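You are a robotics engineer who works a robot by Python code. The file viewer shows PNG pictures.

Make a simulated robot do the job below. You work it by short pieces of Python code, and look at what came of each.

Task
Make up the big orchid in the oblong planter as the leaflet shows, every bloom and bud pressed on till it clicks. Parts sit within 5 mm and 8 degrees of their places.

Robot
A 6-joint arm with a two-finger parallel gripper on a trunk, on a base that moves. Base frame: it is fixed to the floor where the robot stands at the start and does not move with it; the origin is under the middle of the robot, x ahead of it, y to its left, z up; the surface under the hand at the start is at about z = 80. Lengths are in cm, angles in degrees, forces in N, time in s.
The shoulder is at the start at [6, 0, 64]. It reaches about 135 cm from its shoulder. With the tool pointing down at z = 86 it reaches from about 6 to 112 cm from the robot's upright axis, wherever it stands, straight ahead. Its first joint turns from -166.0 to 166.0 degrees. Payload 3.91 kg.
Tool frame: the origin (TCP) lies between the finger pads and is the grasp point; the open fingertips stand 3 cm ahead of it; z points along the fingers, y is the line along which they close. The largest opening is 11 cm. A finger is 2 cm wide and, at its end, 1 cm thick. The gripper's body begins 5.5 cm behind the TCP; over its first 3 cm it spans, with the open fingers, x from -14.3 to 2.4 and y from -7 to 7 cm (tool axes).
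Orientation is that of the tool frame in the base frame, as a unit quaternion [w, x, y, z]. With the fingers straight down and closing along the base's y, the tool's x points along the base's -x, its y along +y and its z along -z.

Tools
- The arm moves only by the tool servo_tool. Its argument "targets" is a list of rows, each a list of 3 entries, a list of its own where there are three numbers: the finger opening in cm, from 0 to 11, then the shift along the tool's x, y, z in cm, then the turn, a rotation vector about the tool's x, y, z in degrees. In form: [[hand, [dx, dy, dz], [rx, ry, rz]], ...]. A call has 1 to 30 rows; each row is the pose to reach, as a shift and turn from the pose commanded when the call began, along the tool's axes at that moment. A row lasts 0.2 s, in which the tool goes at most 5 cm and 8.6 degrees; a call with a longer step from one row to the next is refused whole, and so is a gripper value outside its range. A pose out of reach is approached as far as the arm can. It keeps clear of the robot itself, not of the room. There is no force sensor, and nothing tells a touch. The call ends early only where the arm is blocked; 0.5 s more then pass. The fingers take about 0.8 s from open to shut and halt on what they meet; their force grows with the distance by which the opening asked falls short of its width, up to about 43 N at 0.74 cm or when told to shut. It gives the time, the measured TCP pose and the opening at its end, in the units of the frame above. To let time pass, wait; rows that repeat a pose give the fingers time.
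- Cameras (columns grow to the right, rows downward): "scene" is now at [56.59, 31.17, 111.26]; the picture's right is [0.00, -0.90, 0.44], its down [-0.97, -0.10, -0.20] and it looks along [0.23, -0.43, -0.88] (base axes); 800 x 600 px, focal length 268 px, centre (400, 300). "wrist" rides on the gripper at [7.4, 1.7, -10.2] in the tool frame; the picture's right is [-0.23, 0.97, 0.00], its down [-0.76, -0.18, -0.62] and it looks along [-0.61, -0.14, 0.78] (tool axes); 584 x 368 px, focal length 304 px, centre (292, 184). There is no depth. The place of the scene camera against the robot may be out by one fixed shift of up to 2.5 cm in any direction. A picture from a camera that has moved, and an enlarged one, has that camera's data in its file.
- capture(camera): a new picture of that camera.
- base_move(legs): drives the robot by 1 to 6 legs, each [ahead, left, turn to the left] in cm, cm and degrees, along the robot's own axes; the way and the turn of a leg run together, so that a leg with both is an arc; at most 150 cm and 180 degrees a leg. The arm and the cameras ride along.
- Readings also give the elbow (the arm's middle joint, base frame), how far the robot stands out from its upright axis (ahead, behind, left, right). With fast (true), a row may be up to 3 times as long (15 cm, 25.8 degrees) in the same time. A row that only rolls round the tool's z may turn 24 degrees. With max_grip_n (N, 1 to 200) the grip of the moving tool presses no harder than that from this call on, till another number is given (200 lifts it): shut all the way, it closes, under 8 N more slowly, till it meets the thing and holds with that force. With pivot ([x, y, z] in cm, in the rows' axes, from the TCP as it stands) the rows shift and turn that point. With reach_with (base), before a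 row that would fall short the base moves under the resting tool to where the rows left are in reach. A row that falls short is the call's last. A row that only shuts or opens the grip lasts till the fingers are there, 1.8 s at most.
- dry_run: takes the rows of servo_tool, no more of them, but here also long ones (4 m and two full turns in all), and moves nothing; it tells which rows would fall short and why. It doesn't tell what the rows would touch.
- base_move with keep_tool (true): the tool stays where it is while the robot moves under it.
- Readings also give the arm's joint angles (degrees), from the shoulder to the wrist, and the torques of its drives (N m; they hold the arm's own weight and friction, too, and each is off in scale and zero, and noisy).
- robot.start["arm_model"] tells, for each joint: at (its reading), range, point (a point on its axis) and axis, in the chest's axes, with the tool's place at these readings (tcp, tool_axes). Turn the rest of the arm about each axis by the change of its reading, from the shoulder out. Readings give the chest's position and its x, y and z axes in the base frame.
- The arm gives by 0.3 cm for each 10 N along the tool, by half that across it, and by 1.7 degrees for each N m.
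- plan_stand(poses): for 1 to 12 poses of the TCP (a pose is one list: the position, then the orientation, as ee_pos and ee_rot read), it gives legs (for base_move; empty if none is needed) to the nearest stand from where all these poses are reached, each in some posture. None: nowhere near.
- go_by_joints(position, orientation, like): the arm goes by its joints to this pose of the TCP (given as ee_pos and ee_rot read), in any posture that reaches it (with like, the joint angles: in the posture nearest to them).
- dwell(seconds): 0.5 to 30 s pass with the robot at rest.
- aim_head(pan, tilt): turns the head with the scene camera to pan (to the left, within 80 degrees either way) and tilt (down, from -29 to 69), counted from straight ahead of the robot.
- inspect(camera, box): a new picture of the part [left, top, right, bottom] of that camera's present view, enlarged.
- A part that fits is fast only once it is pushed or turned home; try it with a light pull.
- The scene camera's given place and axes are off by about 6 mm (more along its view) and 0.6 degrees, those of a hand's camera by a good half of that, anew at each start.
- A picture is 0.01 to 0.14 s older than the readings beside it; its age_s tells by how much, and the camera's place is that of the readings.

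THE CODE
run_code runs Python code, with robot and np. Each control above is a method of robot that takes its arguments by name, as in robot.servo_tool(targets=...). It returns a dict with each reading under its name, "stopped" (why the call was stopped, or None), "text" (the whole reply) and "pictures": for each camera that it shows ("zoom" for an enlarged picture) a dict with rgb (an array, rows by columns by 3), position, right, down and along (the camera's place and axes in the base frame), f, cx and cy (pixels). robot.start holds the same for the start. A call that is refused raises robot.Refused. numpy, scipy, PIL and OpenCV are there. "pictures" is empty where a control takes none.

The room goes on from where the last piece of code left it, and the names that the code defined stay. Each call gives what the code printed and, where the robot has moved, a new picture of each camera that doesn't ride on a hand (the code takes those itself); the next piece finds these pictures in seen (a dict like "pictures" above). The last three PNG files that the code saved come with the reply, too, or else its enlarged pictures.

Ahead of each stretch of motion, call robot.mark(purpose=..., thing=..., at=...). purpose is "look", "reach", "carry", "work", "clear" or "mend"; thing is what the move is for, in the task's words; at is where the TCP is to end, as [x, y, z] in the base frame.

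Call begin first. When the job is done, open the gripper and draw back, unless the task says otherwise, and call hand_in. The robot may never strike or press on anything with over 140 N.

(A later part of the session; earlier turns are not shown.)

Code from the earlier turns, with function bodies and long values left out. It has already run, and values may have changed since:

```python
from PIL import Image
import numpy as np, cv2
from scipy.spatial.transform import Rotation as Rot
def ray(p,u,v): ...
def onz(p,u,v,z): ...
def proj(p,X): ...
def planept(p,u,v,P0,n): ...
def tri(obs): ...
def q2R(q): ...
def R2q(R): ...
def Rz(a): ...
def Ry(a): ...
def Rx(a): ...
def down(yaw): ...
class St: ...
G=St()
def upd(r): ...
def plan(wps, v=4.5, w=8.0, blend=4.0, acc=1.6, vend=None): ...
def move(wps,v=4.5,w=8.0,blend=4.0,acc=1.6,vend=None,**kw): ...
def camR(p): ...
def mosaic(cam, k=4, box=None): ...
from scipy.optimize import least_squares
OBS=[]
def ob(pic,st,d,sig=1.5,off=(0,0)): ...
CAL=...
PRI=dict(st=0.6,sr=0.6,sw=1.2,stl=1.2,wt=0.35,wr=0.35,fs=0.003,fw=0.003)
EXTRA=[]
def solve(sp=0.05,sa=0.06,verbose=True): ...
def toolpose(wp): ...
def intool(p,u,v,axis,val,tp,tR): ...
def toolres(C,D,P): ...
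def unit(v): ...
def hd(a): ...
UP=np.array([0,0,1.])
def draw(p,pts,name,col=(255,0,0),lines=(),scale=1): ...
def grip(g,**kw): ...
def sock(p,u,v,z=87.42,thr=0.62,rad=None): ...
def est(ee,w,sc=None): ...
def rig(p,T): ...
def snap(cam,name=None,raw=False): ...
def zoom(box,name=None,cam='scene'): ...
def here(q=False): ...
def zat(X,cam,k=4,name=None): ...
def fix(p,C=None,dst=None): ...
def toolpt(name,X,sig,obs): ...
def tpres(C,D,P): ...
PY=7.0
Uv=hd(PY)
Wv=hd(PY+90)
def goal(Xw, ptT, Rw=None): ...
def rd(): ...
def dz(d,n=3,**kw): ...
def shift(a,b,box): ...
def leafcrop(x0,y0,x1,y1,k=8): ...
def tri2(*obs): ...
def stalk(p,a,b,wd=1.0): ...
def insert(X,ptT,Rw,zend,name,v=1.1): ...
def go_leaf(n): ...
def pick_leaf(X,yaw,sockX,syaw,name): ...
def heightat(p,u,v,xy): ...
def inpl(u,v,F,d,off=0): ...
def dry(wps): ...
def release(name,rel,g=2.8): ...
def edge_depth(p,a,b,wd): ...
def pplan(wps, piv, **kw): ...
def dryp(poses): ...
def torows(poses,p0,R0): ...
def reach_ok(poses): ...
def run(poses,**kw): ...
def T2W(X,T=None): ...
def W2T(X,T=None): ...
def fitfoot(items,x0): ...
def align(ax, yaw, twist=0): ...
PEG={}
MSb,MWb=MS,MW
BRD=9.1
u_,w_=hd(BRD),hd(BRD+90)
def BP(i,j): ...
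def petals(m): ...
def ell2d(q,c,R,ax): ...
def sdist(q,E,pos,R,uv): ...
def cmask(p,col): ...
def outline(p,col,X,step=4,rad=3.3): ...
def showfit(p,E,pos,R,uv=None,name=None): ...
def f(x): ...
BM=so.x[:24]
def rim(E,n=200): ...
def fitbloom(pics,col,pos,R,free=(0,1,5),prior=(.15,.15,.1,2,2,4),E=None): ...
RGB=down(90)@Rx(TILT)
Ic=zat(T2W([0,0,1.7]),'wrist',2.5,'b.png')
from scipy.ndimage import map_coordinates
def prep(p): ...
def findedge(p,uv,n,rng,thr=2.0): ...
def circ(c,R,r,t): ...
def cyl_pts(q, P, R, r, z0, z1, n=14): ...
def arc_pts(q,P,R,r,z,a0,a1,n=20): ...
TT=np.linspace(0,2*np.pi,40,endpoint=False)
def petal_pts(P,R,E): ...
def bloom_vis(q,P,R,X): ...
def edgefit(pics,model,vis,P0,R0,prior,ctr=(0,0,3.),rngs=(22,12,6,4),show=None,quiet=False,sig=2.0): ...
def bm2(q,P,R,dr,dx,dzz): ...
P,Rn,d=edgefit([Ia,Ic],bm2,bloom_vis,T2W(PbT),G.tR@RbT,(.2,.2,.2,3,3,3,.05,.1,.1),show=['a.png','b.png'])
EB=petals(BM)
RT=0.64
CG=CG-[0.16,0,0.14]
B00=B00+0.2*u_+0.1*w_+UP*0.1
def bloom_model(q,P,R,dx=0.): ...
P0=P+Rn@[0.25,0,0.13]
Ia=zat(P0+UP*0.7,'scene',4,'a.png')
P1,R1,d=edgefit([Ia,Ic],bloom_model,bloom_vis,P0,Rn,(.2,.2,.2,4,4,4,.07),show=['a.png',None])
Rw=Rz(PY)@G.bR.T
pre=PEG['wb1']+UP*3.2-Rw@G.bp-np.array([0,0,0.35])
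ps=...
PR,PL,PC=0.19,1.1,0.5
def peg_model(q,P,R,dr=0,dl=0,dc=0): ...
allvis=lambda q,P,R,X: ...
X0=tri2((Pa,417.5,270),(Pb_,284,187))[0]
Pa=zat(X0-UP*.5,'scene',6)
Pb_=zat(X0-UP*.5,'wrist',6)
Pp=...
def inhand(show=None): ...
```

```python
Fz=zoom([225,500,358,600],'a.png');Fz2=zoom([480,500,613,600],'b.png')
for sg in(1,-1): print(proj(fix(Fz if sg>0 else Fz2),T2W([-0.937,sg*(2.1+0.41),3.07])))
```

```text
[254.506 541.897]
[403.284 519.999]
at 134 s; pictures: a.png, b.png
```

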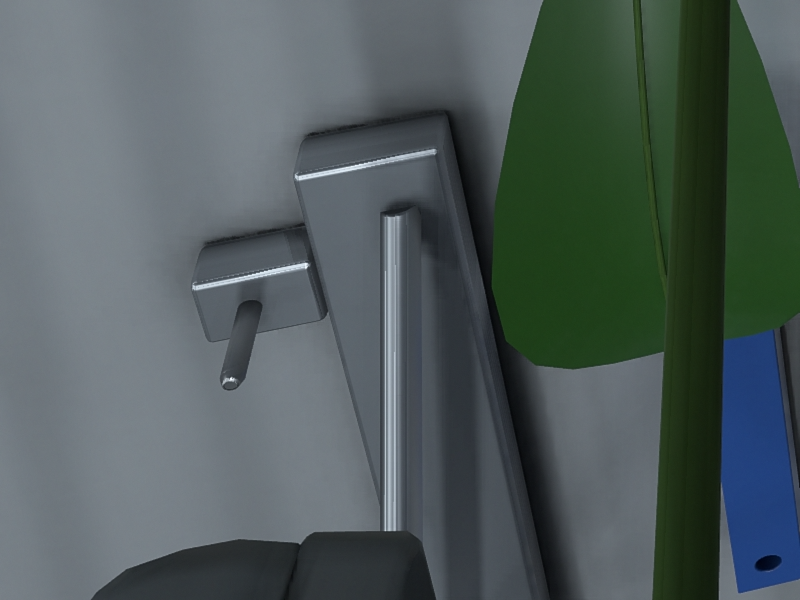

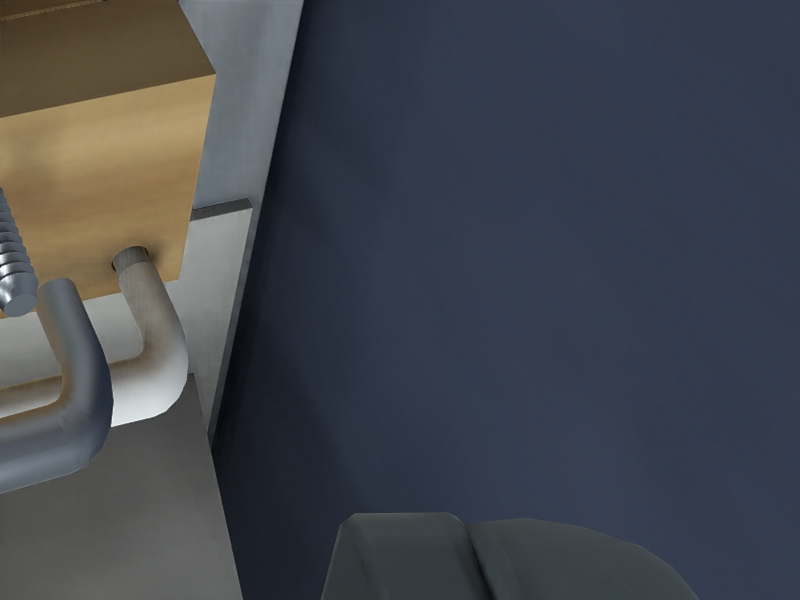

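```python
PRI['sw']=np.array([1.2,1.2,1.5]);CAL['sw'][2]=-0.93;CAL['stl'][2]-=0.93
CAL['gap']=np.zeros(1);PRI['gap']=0.06
def tpres2(C,D,P):
    r=[]
    for p,uv,n,sg in[(Fz,(301,544),'seamL',1),(Fz2,(467,523),'seamR',-1)]:
        X=np.array([-.93,sg*(.85+(4.2-0.89)/2+C['gap'][0]),2.95])+C[n];r.append((proj(fix(p,C),T2W(X,p['ee']))-uv)/3)
    return r
EXTRA[:]=[toolres,tpres,tpres2]
ob(Pa,46,dict(pg=(424,374)),2);ob(Pb_,46,dict(pg=(292,204)),1.5)
for o in OBS: o[1]['st']=o[5]
sd=solve(sp=0.07,sa=0.1,verbose=False);print({k:CAL[k] for k in('st','stl','sw','sr','wt','wr','gap')},np.ravel(tpres2(CAL,0,0)))
X0,e=tri2((Pa,424,374),(Pb_,292,204));print(X0,e)
PR,PL,PC=0.2,1.12,0.5
Pp,Rp,d=edgefit([Pa,Pb_],peg_model,allvis,X0,np.eye(3),(.15,.15,.15,2,2,.01,.03,.1,.05),ctr=(0,0,0),rngs=(10,6,4),show=['a.png','b.png'],sig=1.5);print(Pp,W2T(Pp))
G.bp=G.bp+[0,0.15,0]
inhand(['c.png',None])
```

```text
rms 0.6051541136378886 bad [('lfdiv', 0, 'scene', array([-2.2, -0.3])), ('lbFR', 2, 'wrist', array([-2.3,  0.1])), ('leaf2', 4, 'scene', array([-2.3,  0.2])), ('sFR', 15, 'wrist', array([-2.9,  0.8])), ('lfBL', 24, 'scene', array([ 3.1, -1.2]))]
{'st': array([-0.525, -0.338, -0.079]), 'stl': array([ 0.211, -0.308, -0.076]), 'sw': array([ 0.152,  0.591, -1.019]), 'sr': array([ 0.555, -0.265,  1.042]), 'wt': array([ 0.122, -0.058,  0.566]), 'wr': array([-0.151, -0.21 ,  0.375]), 'gap': array([0.02])} [-0.186 -1.035 -0.229 -0.717]
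[ 71.672 -38.483 102.949] [0.0, 0.0]
fit [ 0.     0.016  0.047 -2.356 -0.274  0.     0.017 -0.048  0.051] n [(50, 52), (52, 52)] med px 0.5
[ 71.672 -38.467 102.996] [-0.058  0.581  7.402]
fit [-0.002  0.003  0.013  0.061  0.052  0.13   0.07 ] n [(42, 135), (77, 88)] med px 0.5
tube in tool [-0.08   0.466  4.373] world tilt/yaw [ 0.137 -0.14   0.249]
at 134 s; pictures: a.png, b.png, c.png
```

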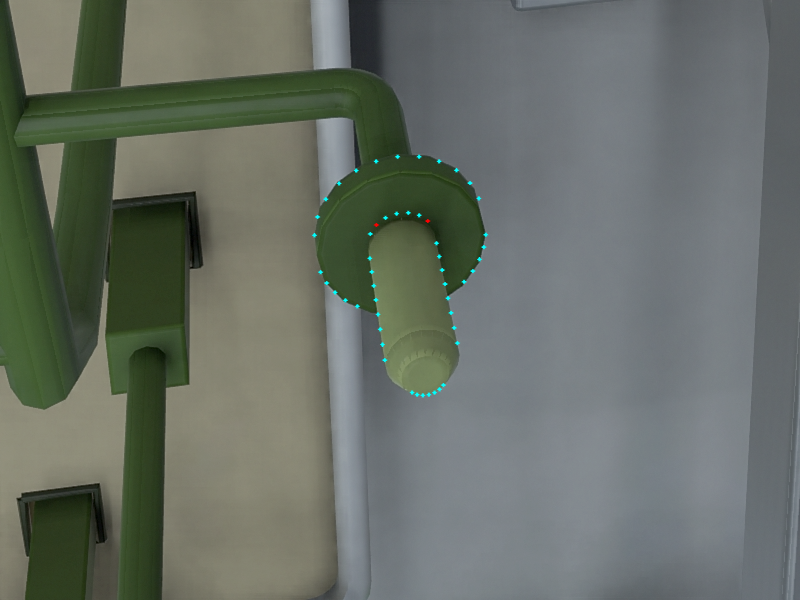

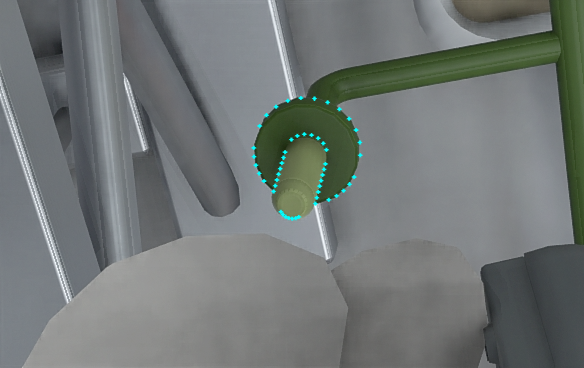

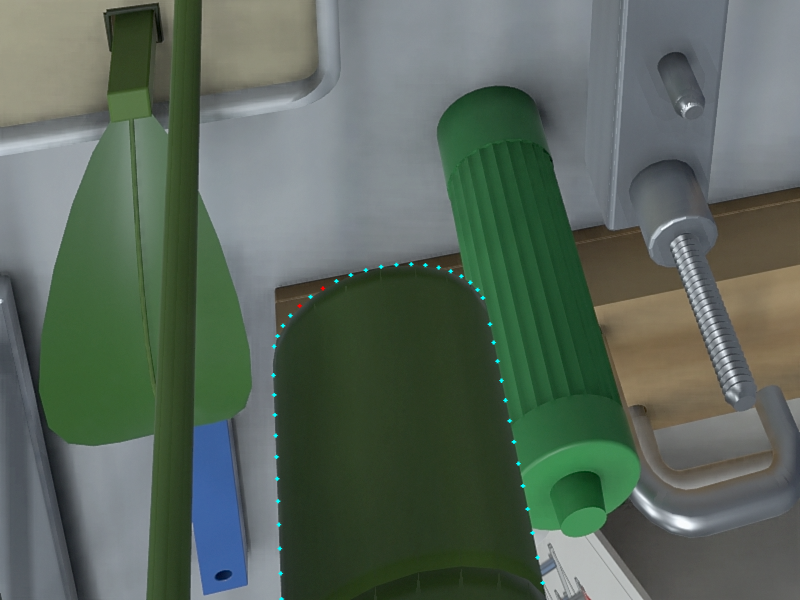

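```python
PR,PL,PC=0.215,1.16,0.55
def peg_model(q,P,R):
    parts=[cyl_pts(q,P,R,PR,-PL+0.15,-0.25,8),arc_pts(q,P,R,PC,-PL,95,135,5),arc_pts(q,P,R,PC,-PL,225,265,5),arc_pts(q,P,R,PC,-PL-0.12,-80,80,12),arc_pts(q,P,R,0.12,0,130,230,7)]
    return np.vstack([a for a,b in parts]),np.vstack([b for a,b in parts])
PEG['wb1']=Pp.copy()
RpegW=Rz(PY)@Rx(-1.8)
axp=RpegW[:,2]
p,R=goal(Pp+0.4*axp,G.bp,RpegW@G.bR.T)
move([(p,R,0)],v=1.5,max_grip_n=30);here()
inhand()
def pegvis(q,P,R,X):
    # hidden by the held tube or petals?
    uv=proj(q,X);Pt,Rt=T2W(G.bp),G.tR@G.bR
    T=np.vstack([circ(Pt+z*Rt[:,2],Rt,RT+0.02,TT) for z in(0,2)]);hull=cv2.convexHull(proj(q,T).astype(np.float32))
    v=np.array([cv2.pointPolygonTest(hull,(float(a),float(b)),True)<-4 for a,b in uv])
    if q['cam']=='wrist': v&=sdist(q,EB,Pt,Rt,uv)>4
    return v
Pa=zat(Pp,'scene',4)
P2,R2,d=edgefit([Pa],peg_model,pegvis,Pp,RpegW,(.15,.15,.04,.7,.7,.01),ctr=(0,0,0),rngs=(20,10,5),show=['a.png'],sig=1.5)
print('peg rel tube',RpegW.T@(P2-T2W(G.bp)))
```

```text
t 135.0 pos [ 71.38 -38.36 107.76] err [-0.182  0.052  0.351] rot err [ 0.453 -0.103  0.05 ] gap 4.19
station 47 tool [ 71.438 -38.285 107.822] off cmd [-0.124  0.126  0.413] rot [ 0.349 -0.044 -0.004]
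fit [ 0.002 -0.003  0.006 -0.058  0.003 -0.008  0.064] n [(43, 134), (82, 88)] med px 0.5
tube in tool [-0.075  0.463  4.368] world tilt/yaw [-1.649  0.088 -0.126]
fit [-0.073  0.104 -0.016 -0.927  0.105 -0.   ] n [(38, 38)] med px 0.5
peg rel tube [-0.102 -0.033 -0.46 ]
at 135 s; pictures: scene, a.png
```

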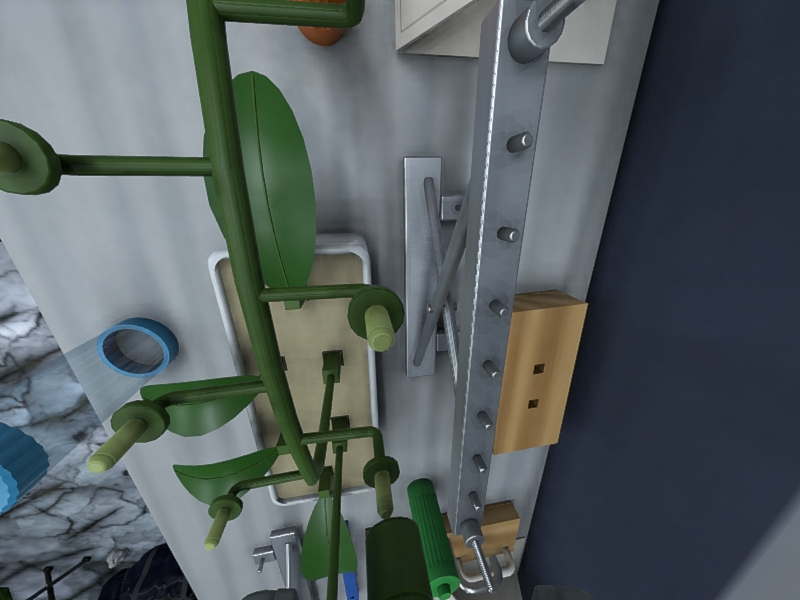

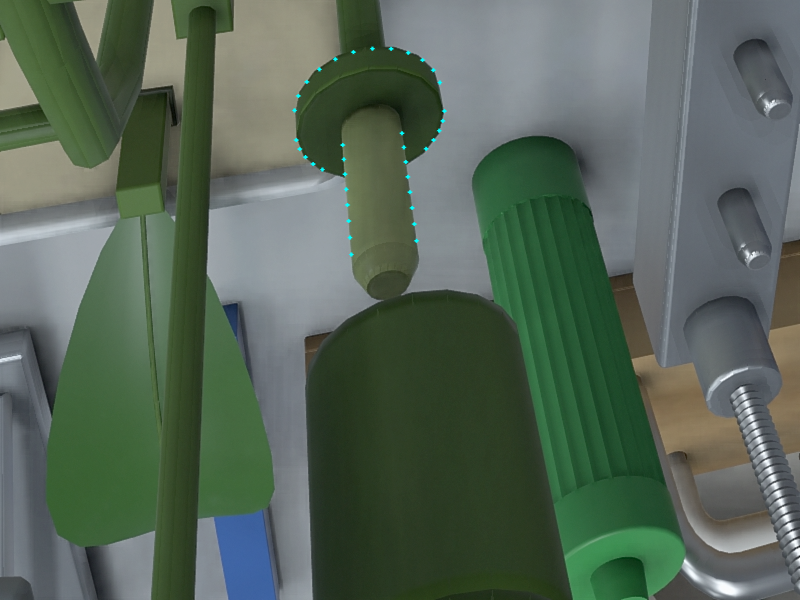

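```python
robot.mark(purpose='work',thing='white bloom',at=[71.3,-38.4,106.2])
rel=P2-T2W(G.bp);lat=rel-axp*(rel@axp);p0=G.p+lat;rd();e0=G.e.copy()
run([(p0-axp*t,G.R,0) for t in(0.15,0.5,0.9,1.3)]);rd();here()
def gapcheck(Pp,nm='a.png'):
    a=zat(Pp-UP*0.6,'scene',4)
    P2,R2,d=edgefit([a],peg_model,pegvis,Pp,RpegW,(.15,.15,.1,.7,.7,.01),ctr=(0,0,0),rngs=(20,10,5),show=[nm],sig=1.5,quiet=True)
    print('peg moved',d[:3],'collar rel tube',RpegW.T@(P2-PL*R2[:,2]-T2W(G.bp)));return P2
inhand();P3=gapcheck(P2)
```

```text
z cmd 107.41 meas 107.76 torq [-2.3, -22.78, 1.73, -26.95, 0.15, -0.15, -0.12]
t 136.2 pos [ 71.38 -38.39 106.52] err [-0.089  0.108  0.409] rot err [ 0.206 -0.038  0.03 ] gap 4.19
   z cmd 106.11 meas 106.52 torq [-3.28, -23.35, 1.55, -27.29, -0.01, -0.04, -0.18]
station 48 tool [ 71.367 -38.41  106.472] off cmd [-0.102  0.088  0.361] rot [ 0.325 -0.078 -0.01 ]
fit [-0.003 -0.001 -0.003  0.029 -0.068  0.025  0.067] n [(43, 135), (83, 88)] med px 0.5
tube in tool [-0.075  0.462  4.371] world tilt/yaw [-1.647 -0.009 -0.107]
peg moved [ 0.018 -0.141 -0.104] collar rel tube [-0.004 -0.108 -0.367]
at 136 s; pictures: scene, a.png
```

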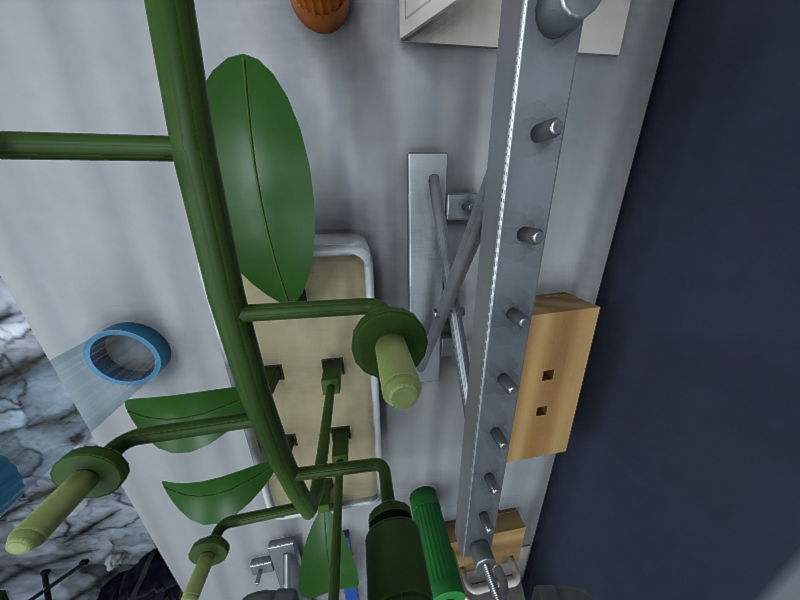

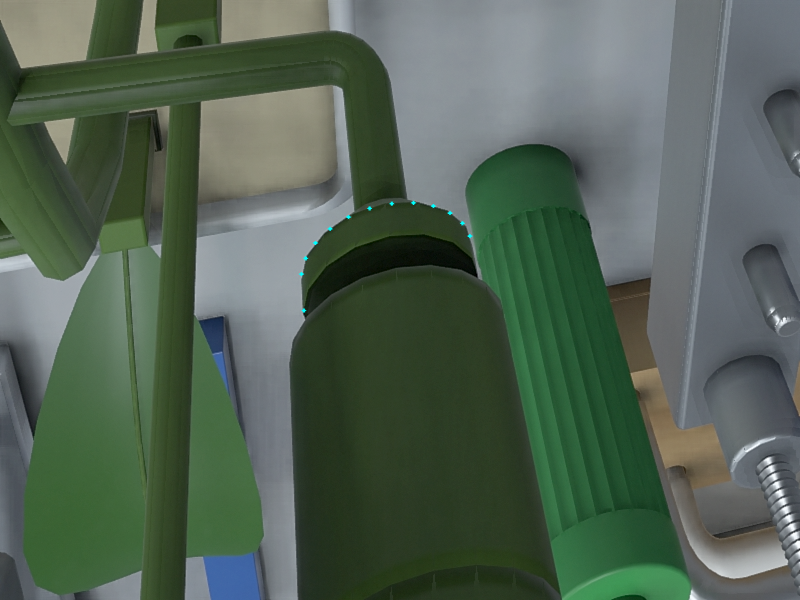

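```python
def ax_move(d,n=3):
    p0=G.p.copy();run([(p0+axp*d*(i+1)/n,G.R,G.g) for i in range(n)]);rd();here()
ax_move(-0.62,3)
inhand();P4=gapcheck(P3)
```

```text
t 137.0 pos [ 71.46 -38.4  106.19] err [-0.012  0.117  0.699] rot err [0.12  0.038 0.022] gap 4.19
   z cmd 105.49 meas 106.19 torq [-1.33, -19.33, 2.06, -22.65, 0.0, 0.07, -0.1]
station 49 tool [ 71.436 -38.396 106.211] off cmd [-0.036  0.121  0.72 ] rot [ 0.173  0.027 -0.037]
fit [-0.003 -0.     0.    -0.004 -0.102 -0.146  0.068] n [(43, 135), (80, 88)] med px 0.5
tube in tool [-0.074  0.46   4.371] world tilt/yaw [-1.789  0.009 -0.277]
peg moved [ 0.071 -0.016 -0.038] collar rel tube [ 0.006 -0.121 -0.145]
at 137 s; pictures: scene, a.png
```

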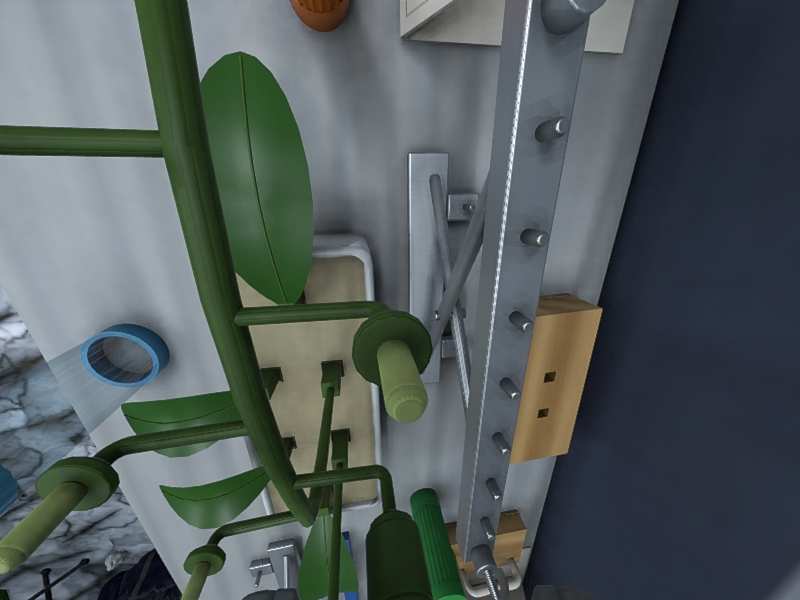

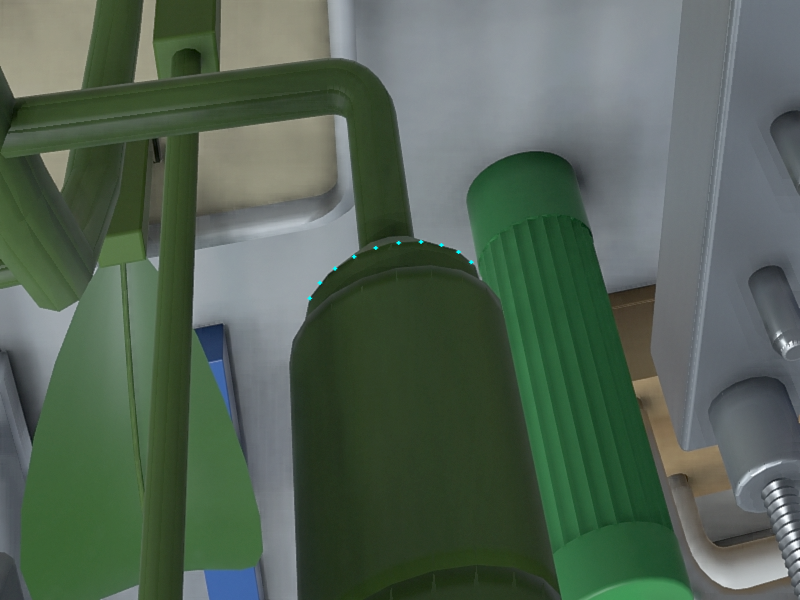

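```python
ax_move(-0.25,2)
Za=zoom([340,470,473,570],'a.png')
ax_move(1.2,4)
Zb=zoom([340,470,473,570],'b.png')
inhand()
```

```text
t 137.6 pos [ 71.53 -38.23 106.14] err [0.057 0.295 0.899] rot err [0.12  0.038 0.022] gap 4.19
   z cmd 105.24 meas 106.14 torq [-0.36, -16.53, 1.75, -18.16, -0.02, 0.47, -0.27]
station 50 tool [ 71.484 -38.252 106.091] off cmd [0.011 0.273 0.85 ] rot [0.066 0.07  0.014]
t 139.0 pos [ 71.59 -38.41 106.59] err [0.122 0.077 0.149] rot err [ 0.284  0.207 -0.128] gap 4.19
   z cmd 106.44 meas 106.59 torq [-2.16, -23.49, 2.08, -28.62, 0.35, -0.43, -0.26]
station 51 tool [ 71.525 -38.426 106.619] off cmd [0.057 0.062 0.179] rot [ 0.358  0.23  -0.11 ]
fit [ 0.001 -0.001  0.     0.034  0.045  0.112  0.066] n [(43, 135), (82, 88)] med px 0.5
tube in tool [-0.075  0.461  4.371] world tilt/yaw [-1.547  0.236 -0.234]
at 139 s; pictures: scene, a.png, b.png
```

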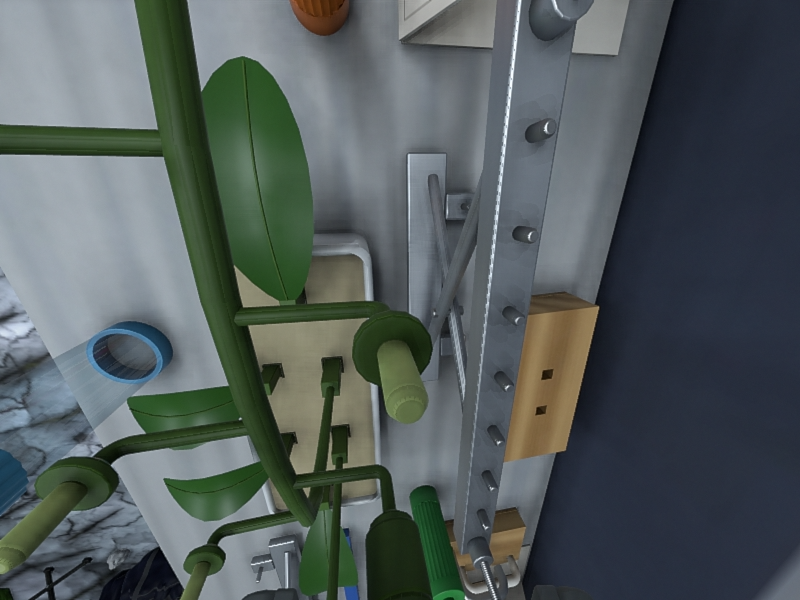

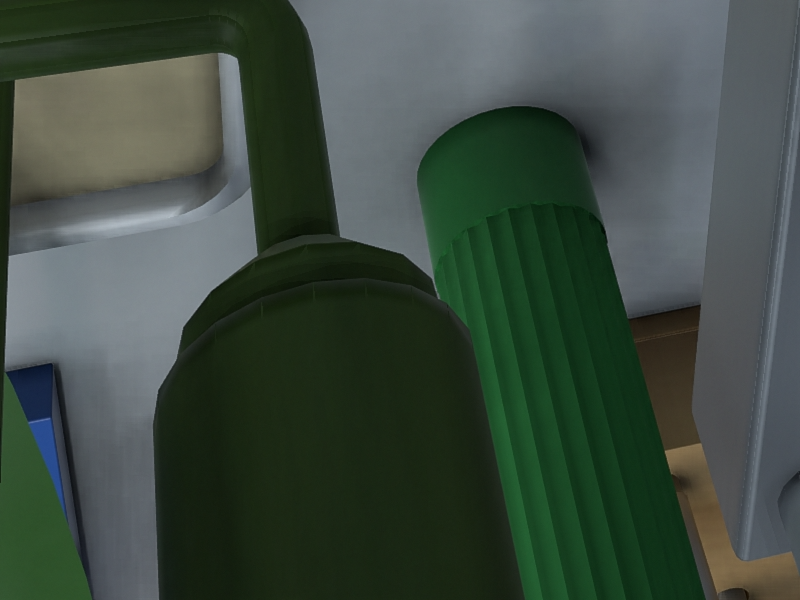

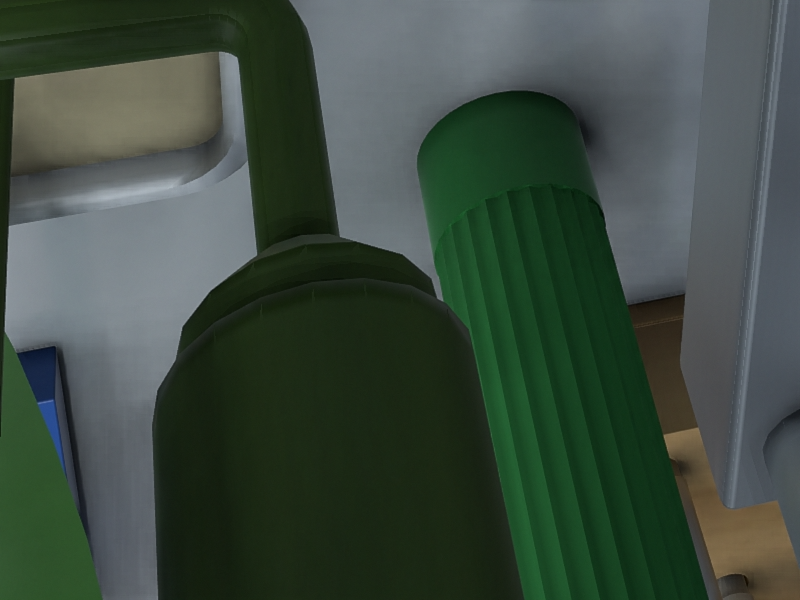

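```python
print(G.last['stands out'],G.last['robot x, y, heading'],G.tp,G.tR)
q=fix(MSb)
Image.fromarray(MSb['rgb'][800:1600,0:1000]).save('a.png');Image.fromarray(MWb['rgb'][0:900,1700:]).save('b.png')
```

```text
[74.0, 30.5, 30.5, 31.6] [2.35, -17.18, 0.3] [ 71.525 -38.426 106.619] [[ 0.121 -0.98   0.157]
 [-0.992 -0.124 -0.01 ]
 [ 0.029 -0.155 -0.988]]
at 139 s; pictures: a.png, b.png
```

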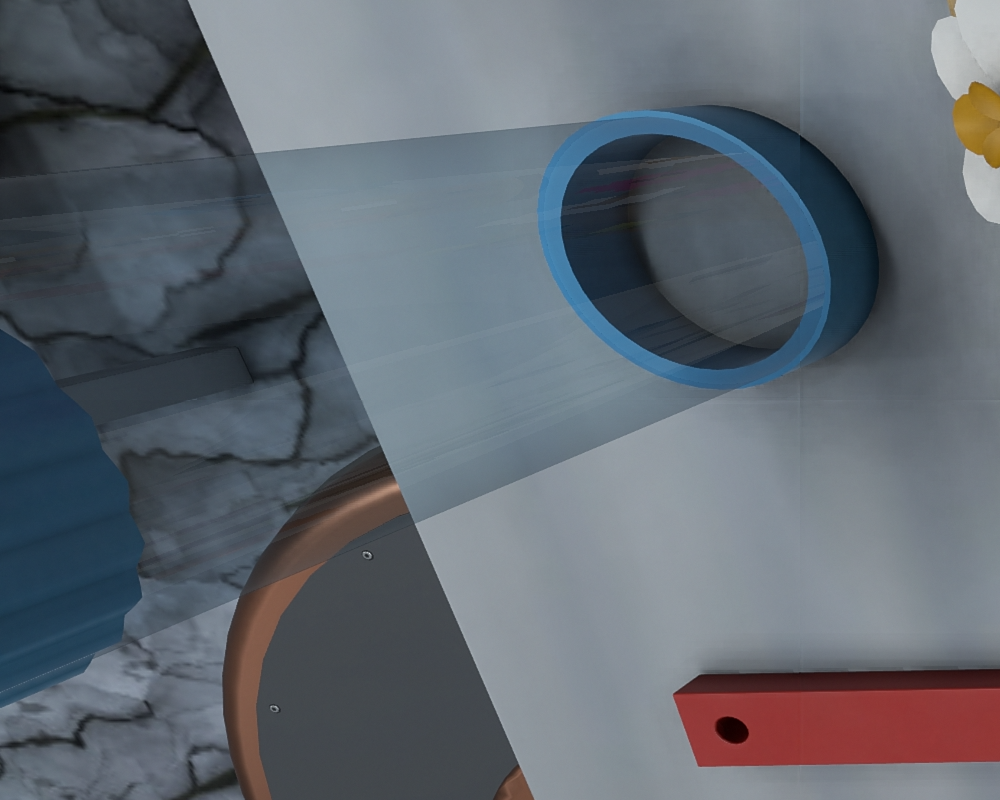

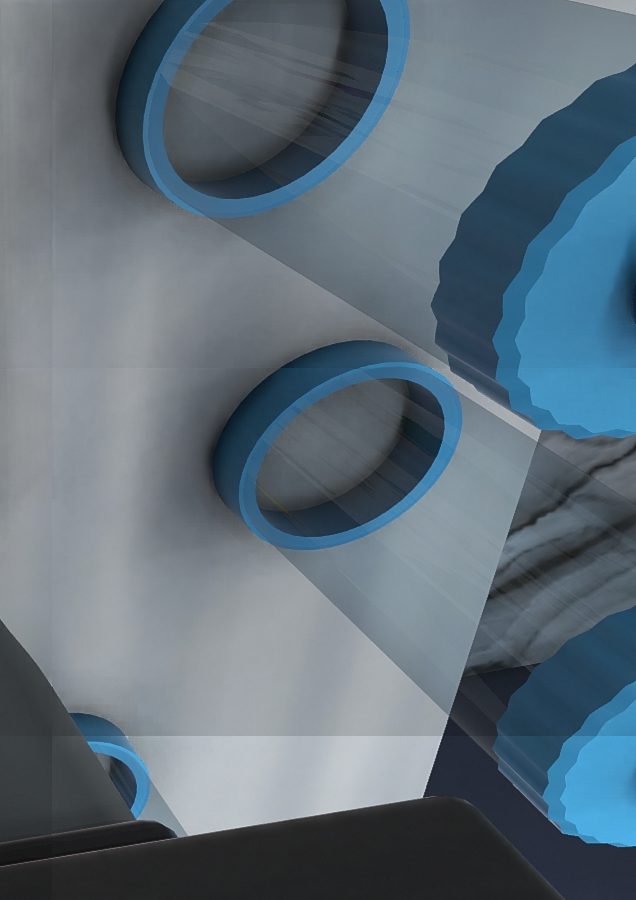

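```python
def fitcirc(obs,x0,zfix=None):
    def f(x):
        z=zfix or x[3];return [np.linalg.norm(onz(fix(p),u,v,z)[:2]-x[:2])-x[2] for p,u,v in obs]+[(x[3]-x0[3])*.01]
    so=least_squares(f,x0);return so.x,np.abs(so.fun).max()
o1=[(MSb,u,v+800) for u,v in[(539,215),(650,111),(830,280),(722,389),(590,330),(780,180)]]+[(MWb,u+1700,v) for u,v in[(143,130),(222,217),(409,30),(335,165)]]
c1,e=fitcirc(o1,[42,35,2.5,81.2]);print(c1,e)
o2=[(MWb,u+1700,v) for u,v in[(239,505),(300,549),(462,410),(400,362),(410,505),(290,405)]]
print(fitcirc(o2,[37.5,45,2.5,81.2],c1[3]))
for z in(93,93.5,94,94.5,95): print(z,[round(np.linalg.norm(onz(fix(MWb),u+1700,v,z)[:2]-c1[:2]),2) for u,v in[(493,330),(498,380),(565,435),(545,230)]],[round(np.linalg.norm(onz(fix(MWb),u+1700,v,z-2)[:2]-c1[:2]),2) for u,v in[(430,303),(460,215),(530,135)]])
for ij in[(0,0),(0,1),(0,2),(1,2),(1,1),(1,0)]: d=np.r_[c1[:2],0]-BP(*ij);print(ij,d@u_,d@w_)
```

```text
[42.778 34.982  2.87  81.594] 0.09056448744877654
(array([37.872, 45.126,  2.878, 81.2  ]), np.float64(0.029135041937071726))
93 [np.float64(2.17), np.float64(2.61), np.float64(3.52), np.float64(1.57)] [np.float64(2.17), np.float64(1.51), np.float64(1.45)]
93.5 [np.float64(2.39), np.float64(2.63), np.float64(3.22), np.float64(2.01)] [np.float64(2.3), np.float64(1.89), np.float64(1.81)]
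94 [np.float64(2.67), np.float64(2.74), np.float64(2.98), np.float64(2.46)] [np.float64(2.5), np.float64(2.28), np.float64(2.2)]
94.5 [np.float64(3.0), np.float64(2.93), np.float64(2.83), np.float64(2.91)] [np.float64(2.75), np.float64(2.68), np.float64(2.59)]
95 [np.float64(3.36), np.float64(3.18), np.float64(2.77), np.float64(3.35)] [np.float64(3.04), np.float64(3.08), np.float64(3.0)]
(0, 0) -8.91307729142089 3.8092416881735387
(0, 1) -8.91307729142089 -2.3907583118264597
(0, 2) -8.913077291420892 -8.590758311826466
(1, 2) -15.11307729142089 -8.590758311826466
(1, 1) -15.113077291420888 -2.39075831182646
(1, 0) -15.113077291420888 3.8092416881735383
at 139 s; pictures: none, as the robot has not moved
```

```python
ax_move(-0.75,2)
robot.mark(purpose='clear',thing='white bloom',at=list(G.tp+UP*5))
grip(4.9)
RGL=down(0)@Ry(12);CGL=np.array([-0.17,0,2.97]);GZL=2.35
def to_board(Pb,RG,CGx,gz,g,name,back=3.4):
    Rw=Rz(BRD)@RG;tgt=Pb+Rz(BRD)@CGx-Rw[:,2]*gz;pre=tgt-Rw[:,2]*back-np.array([-0.1,0,0.6])
    pa=G.p.copy();zt=G.R[:,2].copy()
    robot.mark(purpose='reach',thing=name,at=list(tgt))
    zc=max(pa[2]+5,112.5)
    wp=[(pa-zt*3.5,None,None),(np.r_[(pa-zt*5)[:2],zc],None,None),(np.r_[64,-14,max(112,zc-2)],None,None),(np.r_[pre[:2]+[3,-6],103],Rw,g),(pre-Rw[:,2]*6,None,None),(pre,None,None)]
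    ps=plan(wp,blend=2.5)
    if reach_ok(ps): run(ps);here()
def find_bloom(Pb,show=('a.png','b.png'),Rb=None):
    a=zat(Pb+UP*2,'scene',2.4);b=zat(Pb+UP*3,'wrist',3)
    P,R,d=edgefit([a,b],bloom_model,bloom_vis,Pb,Rz(BRD) if Rb is None else Rb,(.25,.25,.12,1,1,4,.03),rngs=(30,16,8,4),show=list(show))
    return P,R
to_board(BP(0,0),RGL,CGL,GZL,5.25,'white bloom')
Pb,Rb=find_bloom(BP(0,0));print(Pb,G.last['joint angles'])
```

```text
t 139.8 pos [ 71.35 -38.37 106.15] err [-0.121  0.141  0.459] rot err [ 0.377 -0.189  0.045] gap 4.19
   z cmd 105.69 meas 106.15 torq [-1.58, -20.22, 2.1, -23.45, -0.05, 0.07, -0.16]
station 52 tool [ 71.382 -38.434 106.202] off cmd [-0.089  0.077  0.511] rot [ 0.346 -0.106  0.006]
t 140.3 pos [ 71.49 -38.38 106.01] err [0.019 0.131 0.319] rot err [0.435 0.053 0.134] gap 4.86
25 every row is in reach
t 146.5 pos [53.29 32.95 89.55] err [-0.004  0.157  0.506] rot err [-0.209  0.194  0.034] gap 5.18
station 53 tool [53.224 33.    89.579] off cmd [-0.071  0.208  0.535] rot [-0.128  0.089  0.017]
fit [-0.105  0.023  0.114  0.207 -1.725 -0.042  0.182] n [(113, 135), (89, 89)] med px 0.8
[52.161 32.661 81.165] [-45.9, 11.6, 0.0, 95.1, 7.1, 83.0, 35.4]
at 147 s; pictures: scene, a.png, b.png
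```

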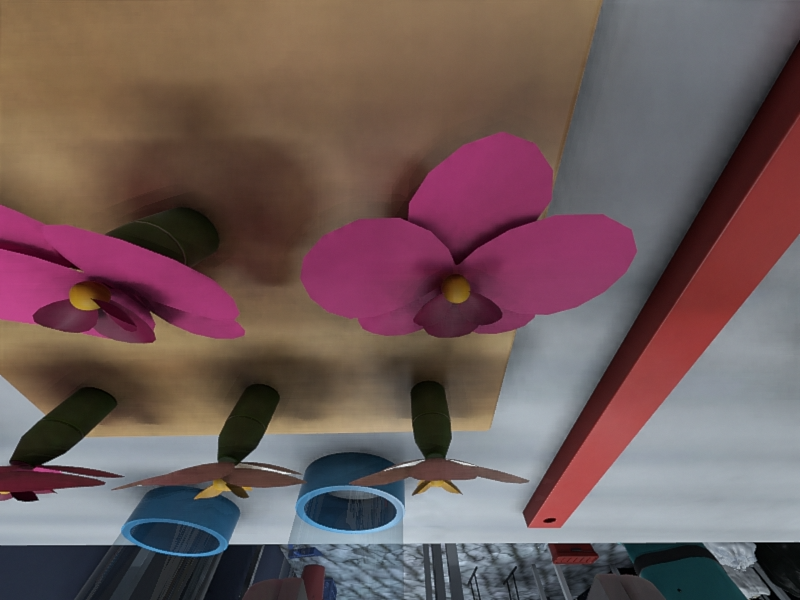

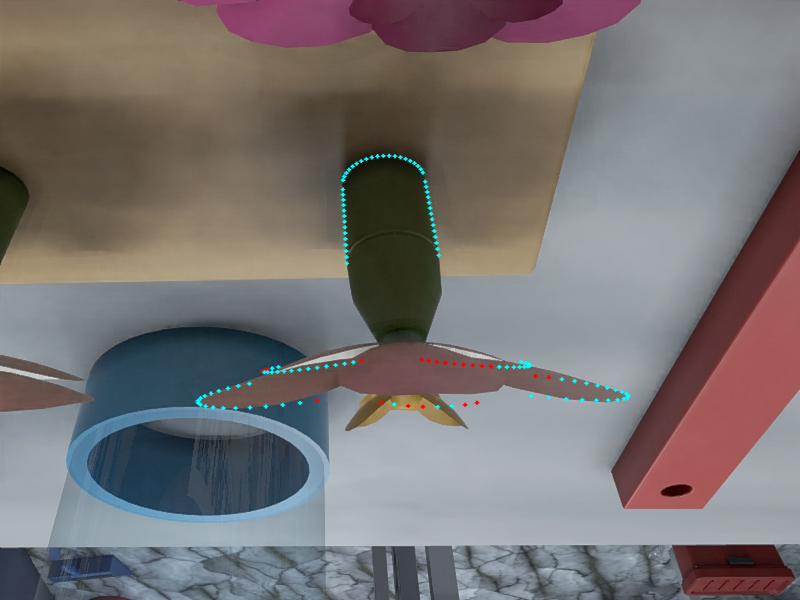

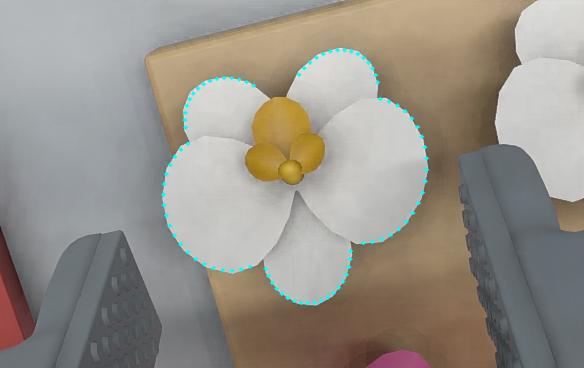

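```python
def grasp(Pb,Rb,RG,CGx,gz,g,force=20):
    yaw=np.degrees(np.arctan2(Rb[1,0],Rb[0,0]));Rw=Rz(yaw)@RG
    C=Pb+Rz(yaw)@CGx
    p,R=goal(C,np.array([0,0,gz]),Rw)
    move([(p-Rw[:,2]*2.2,R,g),(p,None,g)],v=1.6,w=6,blend=0.6)
    grip(0,max_grip_n=force);here()
    G.bp,G.bR=W2T(Pb),G.tR.T@Rz(yaw);print('grip centre in tool',W2T(C),'gap',G.last['finger_gap'])
CGL=np.array([-0.1,0,2.95])
grasp(Pb,Rb,RGL,CGL,2.4,5.25)
robot.mark(purpose='carry',thing='white bloom',at=[70.9,-27.3,106.8])
move([(G.p+UP*2,None,None),(G.p+UP*7+u_*1.2,None,None)],v=3);here()
inhand(['a.png','b.png'])
```

```text
t 147.6 pos [52.64 32.59 86.29] err [0.014 0.074 0.362] rot err [0.117 0.319 0.049] gap 5.18
t 148.6 pos [52.62 32.6  86.29] err [-0.006  0.084  0.362] rot err [0.021 0.083 0.062] gap 4.75
station 54 tool [52.61  32.628 86.341] off cmd [-0.017  0.111  0.413] rot [0.016 0.048 0.106]
grip centre in tool [0.065 0.099 2.289] gap 4.75
t 150.0 pos [53.97 32.72 93.39] err [0.159 0.014 0.462] rot err [0.012 0.196 0.062] gap 4.75
station 55 tool [53.903 32.723 93.335] off cmd [0.092 0.017 0.407] rot [0.051 0.236 0.095]
fit [-0.015 -0.1    0.097  4.975  0.088  2.968  0.023] n [(48, 145), (87, 87)] med px 0.5
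tube in tool [-0.595  0.252  5.054] world tilt/yaw [5.039 0.356 5.003]
at 150 s; pictures: scene, a.png, b.png
```

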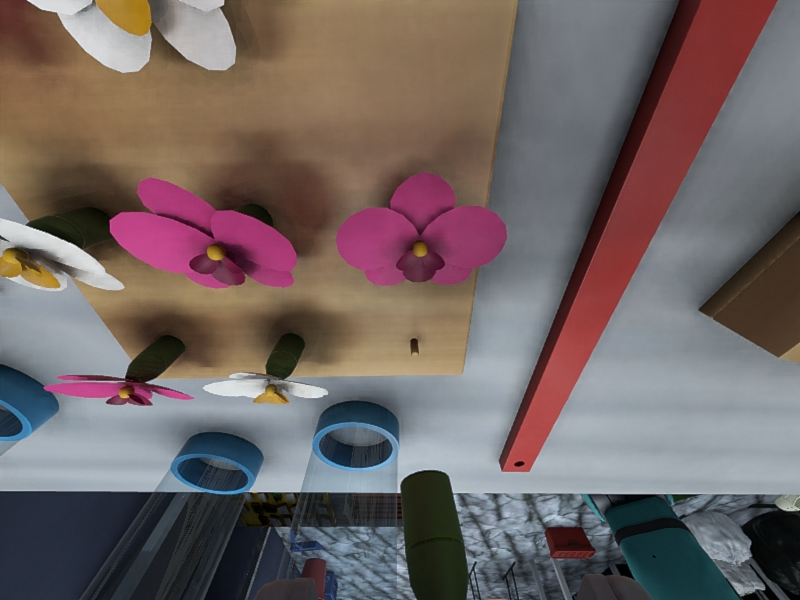

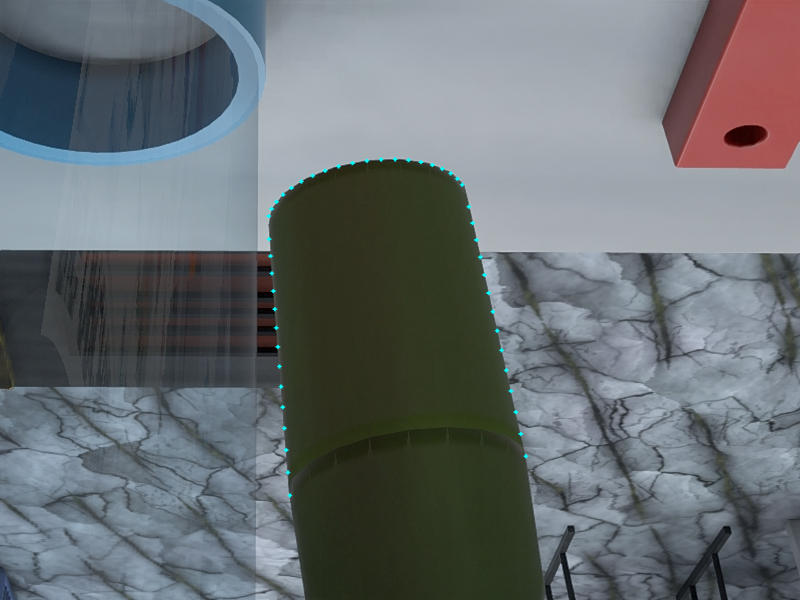

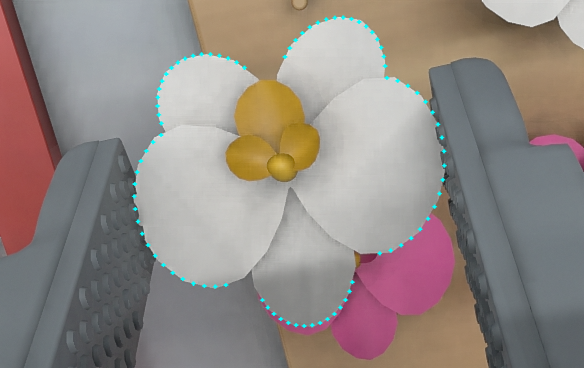

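```python
RS={'w':Rz(PY)@Rx(-2.0),'p':Rz(PY)@Rx(2.0)}
def to_stem(n,hgt=3.2,zc=None):
    global RpegW,axp
    RpegW=RS[n[0]];axp=RpegW[:,2]
    Rw=RpegW@G.bR.T;pre=PEG[n]+axp*hgt-Rw@G.bp-np.array([-0.08,0,0.36])
    zc=zc or max(pre[2]+2.5,113.5)
    wp=[(np.r_[G.p[:2]+[1,-2],max(G.p[2]+4,101)],None,None),(np.r_[63,10,110],None,None)]
    if n[0]=='p': wp+=[(np.r_[65,-25,116],None,None),(np.r_[pre[:2]+[-1,5],zc],Rw,None)]
    else: wp+=[(np.r_[pre[:2]+[-1,5],zc],Rw,None)]
    wp+=[(np.r_[pre[:2],zc-0.3],None,None),(pre,None,None)]
    ps=plan(wp,blend=3.0)
    if reach_ok(ps): run(ps);here()
def pegmask(p):
    im=cv2.GaussianBlur(p['rgb'],(0,0),1.2).astype(np.float32);r,g,b=im[...,0],im[...,1],im[...,2]
    return (g>r)&(r>0.72*g)&(b<0.72*g)&(b>0.3*g)&(g>65)
def find_peg(n,cams=('scene','wrist'),show=('a.png','b.png'),zs=0.1,k=(4,5)):
    X=PEG[n];pics=[zat(X-UP*.5,c,kk) for c,kk in zip(cams,k)]
    # coarse search over sideways shifts by edge support
    best=[]
    for du in np.arange(-0.9,0.91,0.06):
        for dw in np.arange(-0.45,0.46,0.075):
            P=X+du*Uv+dw*Wv;sc=0
            for p in pics:
                q=p.setdefault('q',fix(p))
                if 'gm' not in p:
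                    g=prep(p);gx=cv2.Sobel(g,cv2.CV_32F,1,0)/8;gy=cv2.Sobel(g,cv2.CV_32F,0,1)/8
                    p['gm']=cv2.GaussianBlur(np.minimum(np.sqrt((gx**2+gy**2).sum(2)),10),(0,0),3);p['pm']=cv2.GaussianBlur(pegmask(p).astype(np.float32),(0,0),3)
                uv=proj(q,peg_model(q,P,RpegW)[0]);sc+=map_coordinates(p['gm'],[uv[:,1],uv[:,0]],order=1).mean()
                uv=proj(q,P-np.linspace(0.1,1,6)[:,None]*axp);sc+=2*map_coordinates(p['pm'],[uv[:,1],uv[:,0]],order=1).mean()
            best.append((sc,du,dw))
    sc,du,dw=max(best);print('coarse',round(sc,2),round(du,2),round(dw,2))
    P,R,d=edgefit(pics,peg_model,pegvis,X+du*Uv+dw*Wv,RpegW,(.15,.15,zs,1,1,.01),ctr=(0,0,0),rngs=(12,7,4),show=list(show),sig=1.5)
    print('peg',P,'moved',P-X,'rel tube',RpegW.T@(P-T2W(G.bp)));return P
for n in PEG:
    if n!='wb1': PEG[n]=PEG[n]+[0.06,0.03,0.13]
to_stem('wb3')
inhand(['c.png',None])
Pp=find_peg('wb3')
```

```text
19 every row is in reach
t 155.1 pos [ 70.65 -26.76 111.08] err [-0.224  0.113  0.289] rot err [0.113 0.133 0.152] gap 4.75
station 56 tool [ 70.697 -26.766 111.04 ] off cmd [-0.176  0.107  0.249] rot [0.187 0.103 0.051]
fit [ 0.005  0.    -0.     0.059  0.087 -0.032  0.028] n [(48, 145), (82, 87)] med px 0.5
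tube in tool [-0.596  0.256  5.054] world tilt/yaw [-1.743  0.166  0.019]
coarse 7.76 -0.54 -0.07
fit [-0.178 -0.06  -0.101  0.313 -5.858  0.   ] n [(44, 45), (0, 6)] med px 0.8
peg [ 69.703 -27.591 102.789] moved [-0.696 -0.225 -0.099] rel tube [-0.629 -0.277 -3.197]
at 155 s; pictures: scene, c.png, a.png, b.png
```

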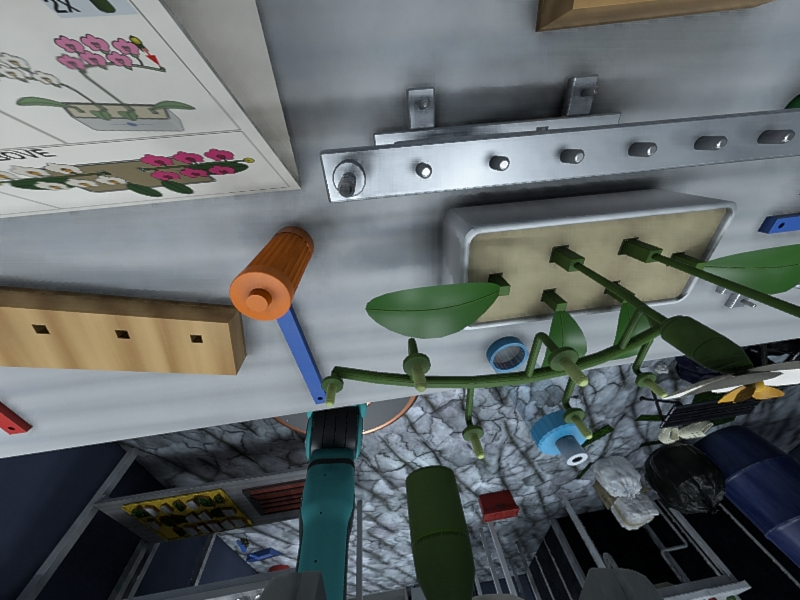

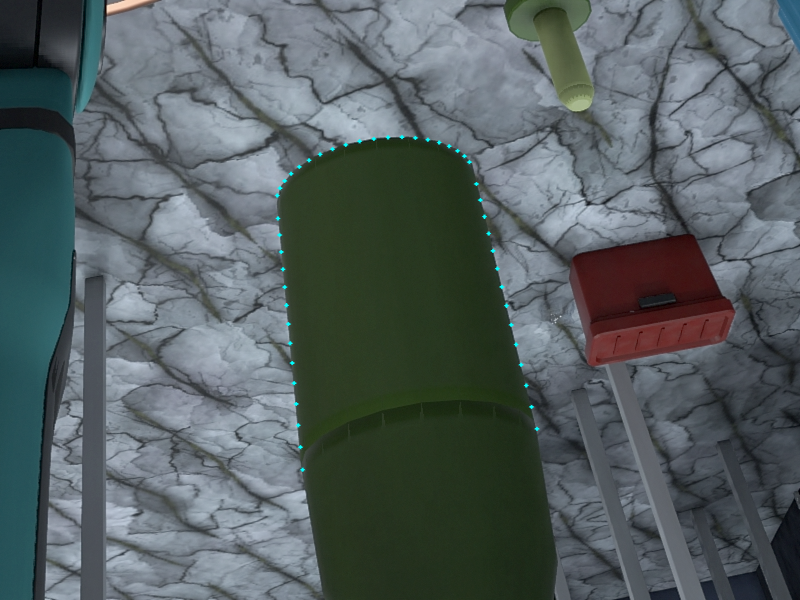

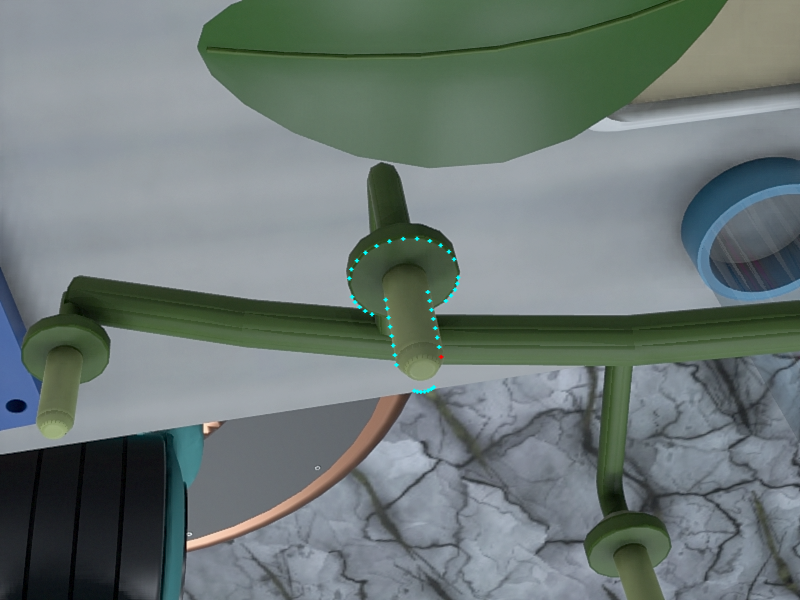

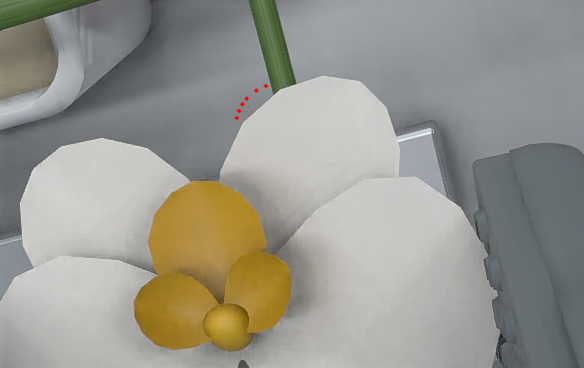

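```python
Ms=zoom([300,290,660,560],'a.png');Mw=zoom([120,0,520,252],'b.png','wrist')
Image.fromarray(cv2.resize(Mw['rgb'],None,fx=1.6,fy=1.6,interpolation=cv2.INTER_CUBIC)).save('b.png')
for n in PEG: print(n,proj(fix(Ms),PEG[n]),proj(fix(Mw),PEG[n])*1.6)
```

```text
wb1 [906.46  121.431] [ 78.119 345.529]
wf2 [646.078 326.143] [ 69.949 132.818]
wb2 [631.59  202.087] [227.455 316.283]
wf3 [400.642 366.996] [254.286  70.109]
wb3 [262.201 205.147] [422.354 262.994]
wbud [ 55.608 239.767] [553.629 101.362]
wf1 [812.2   227.272] [-49.653 179.362]
at 155 s; pictures: a.png, b.png
```

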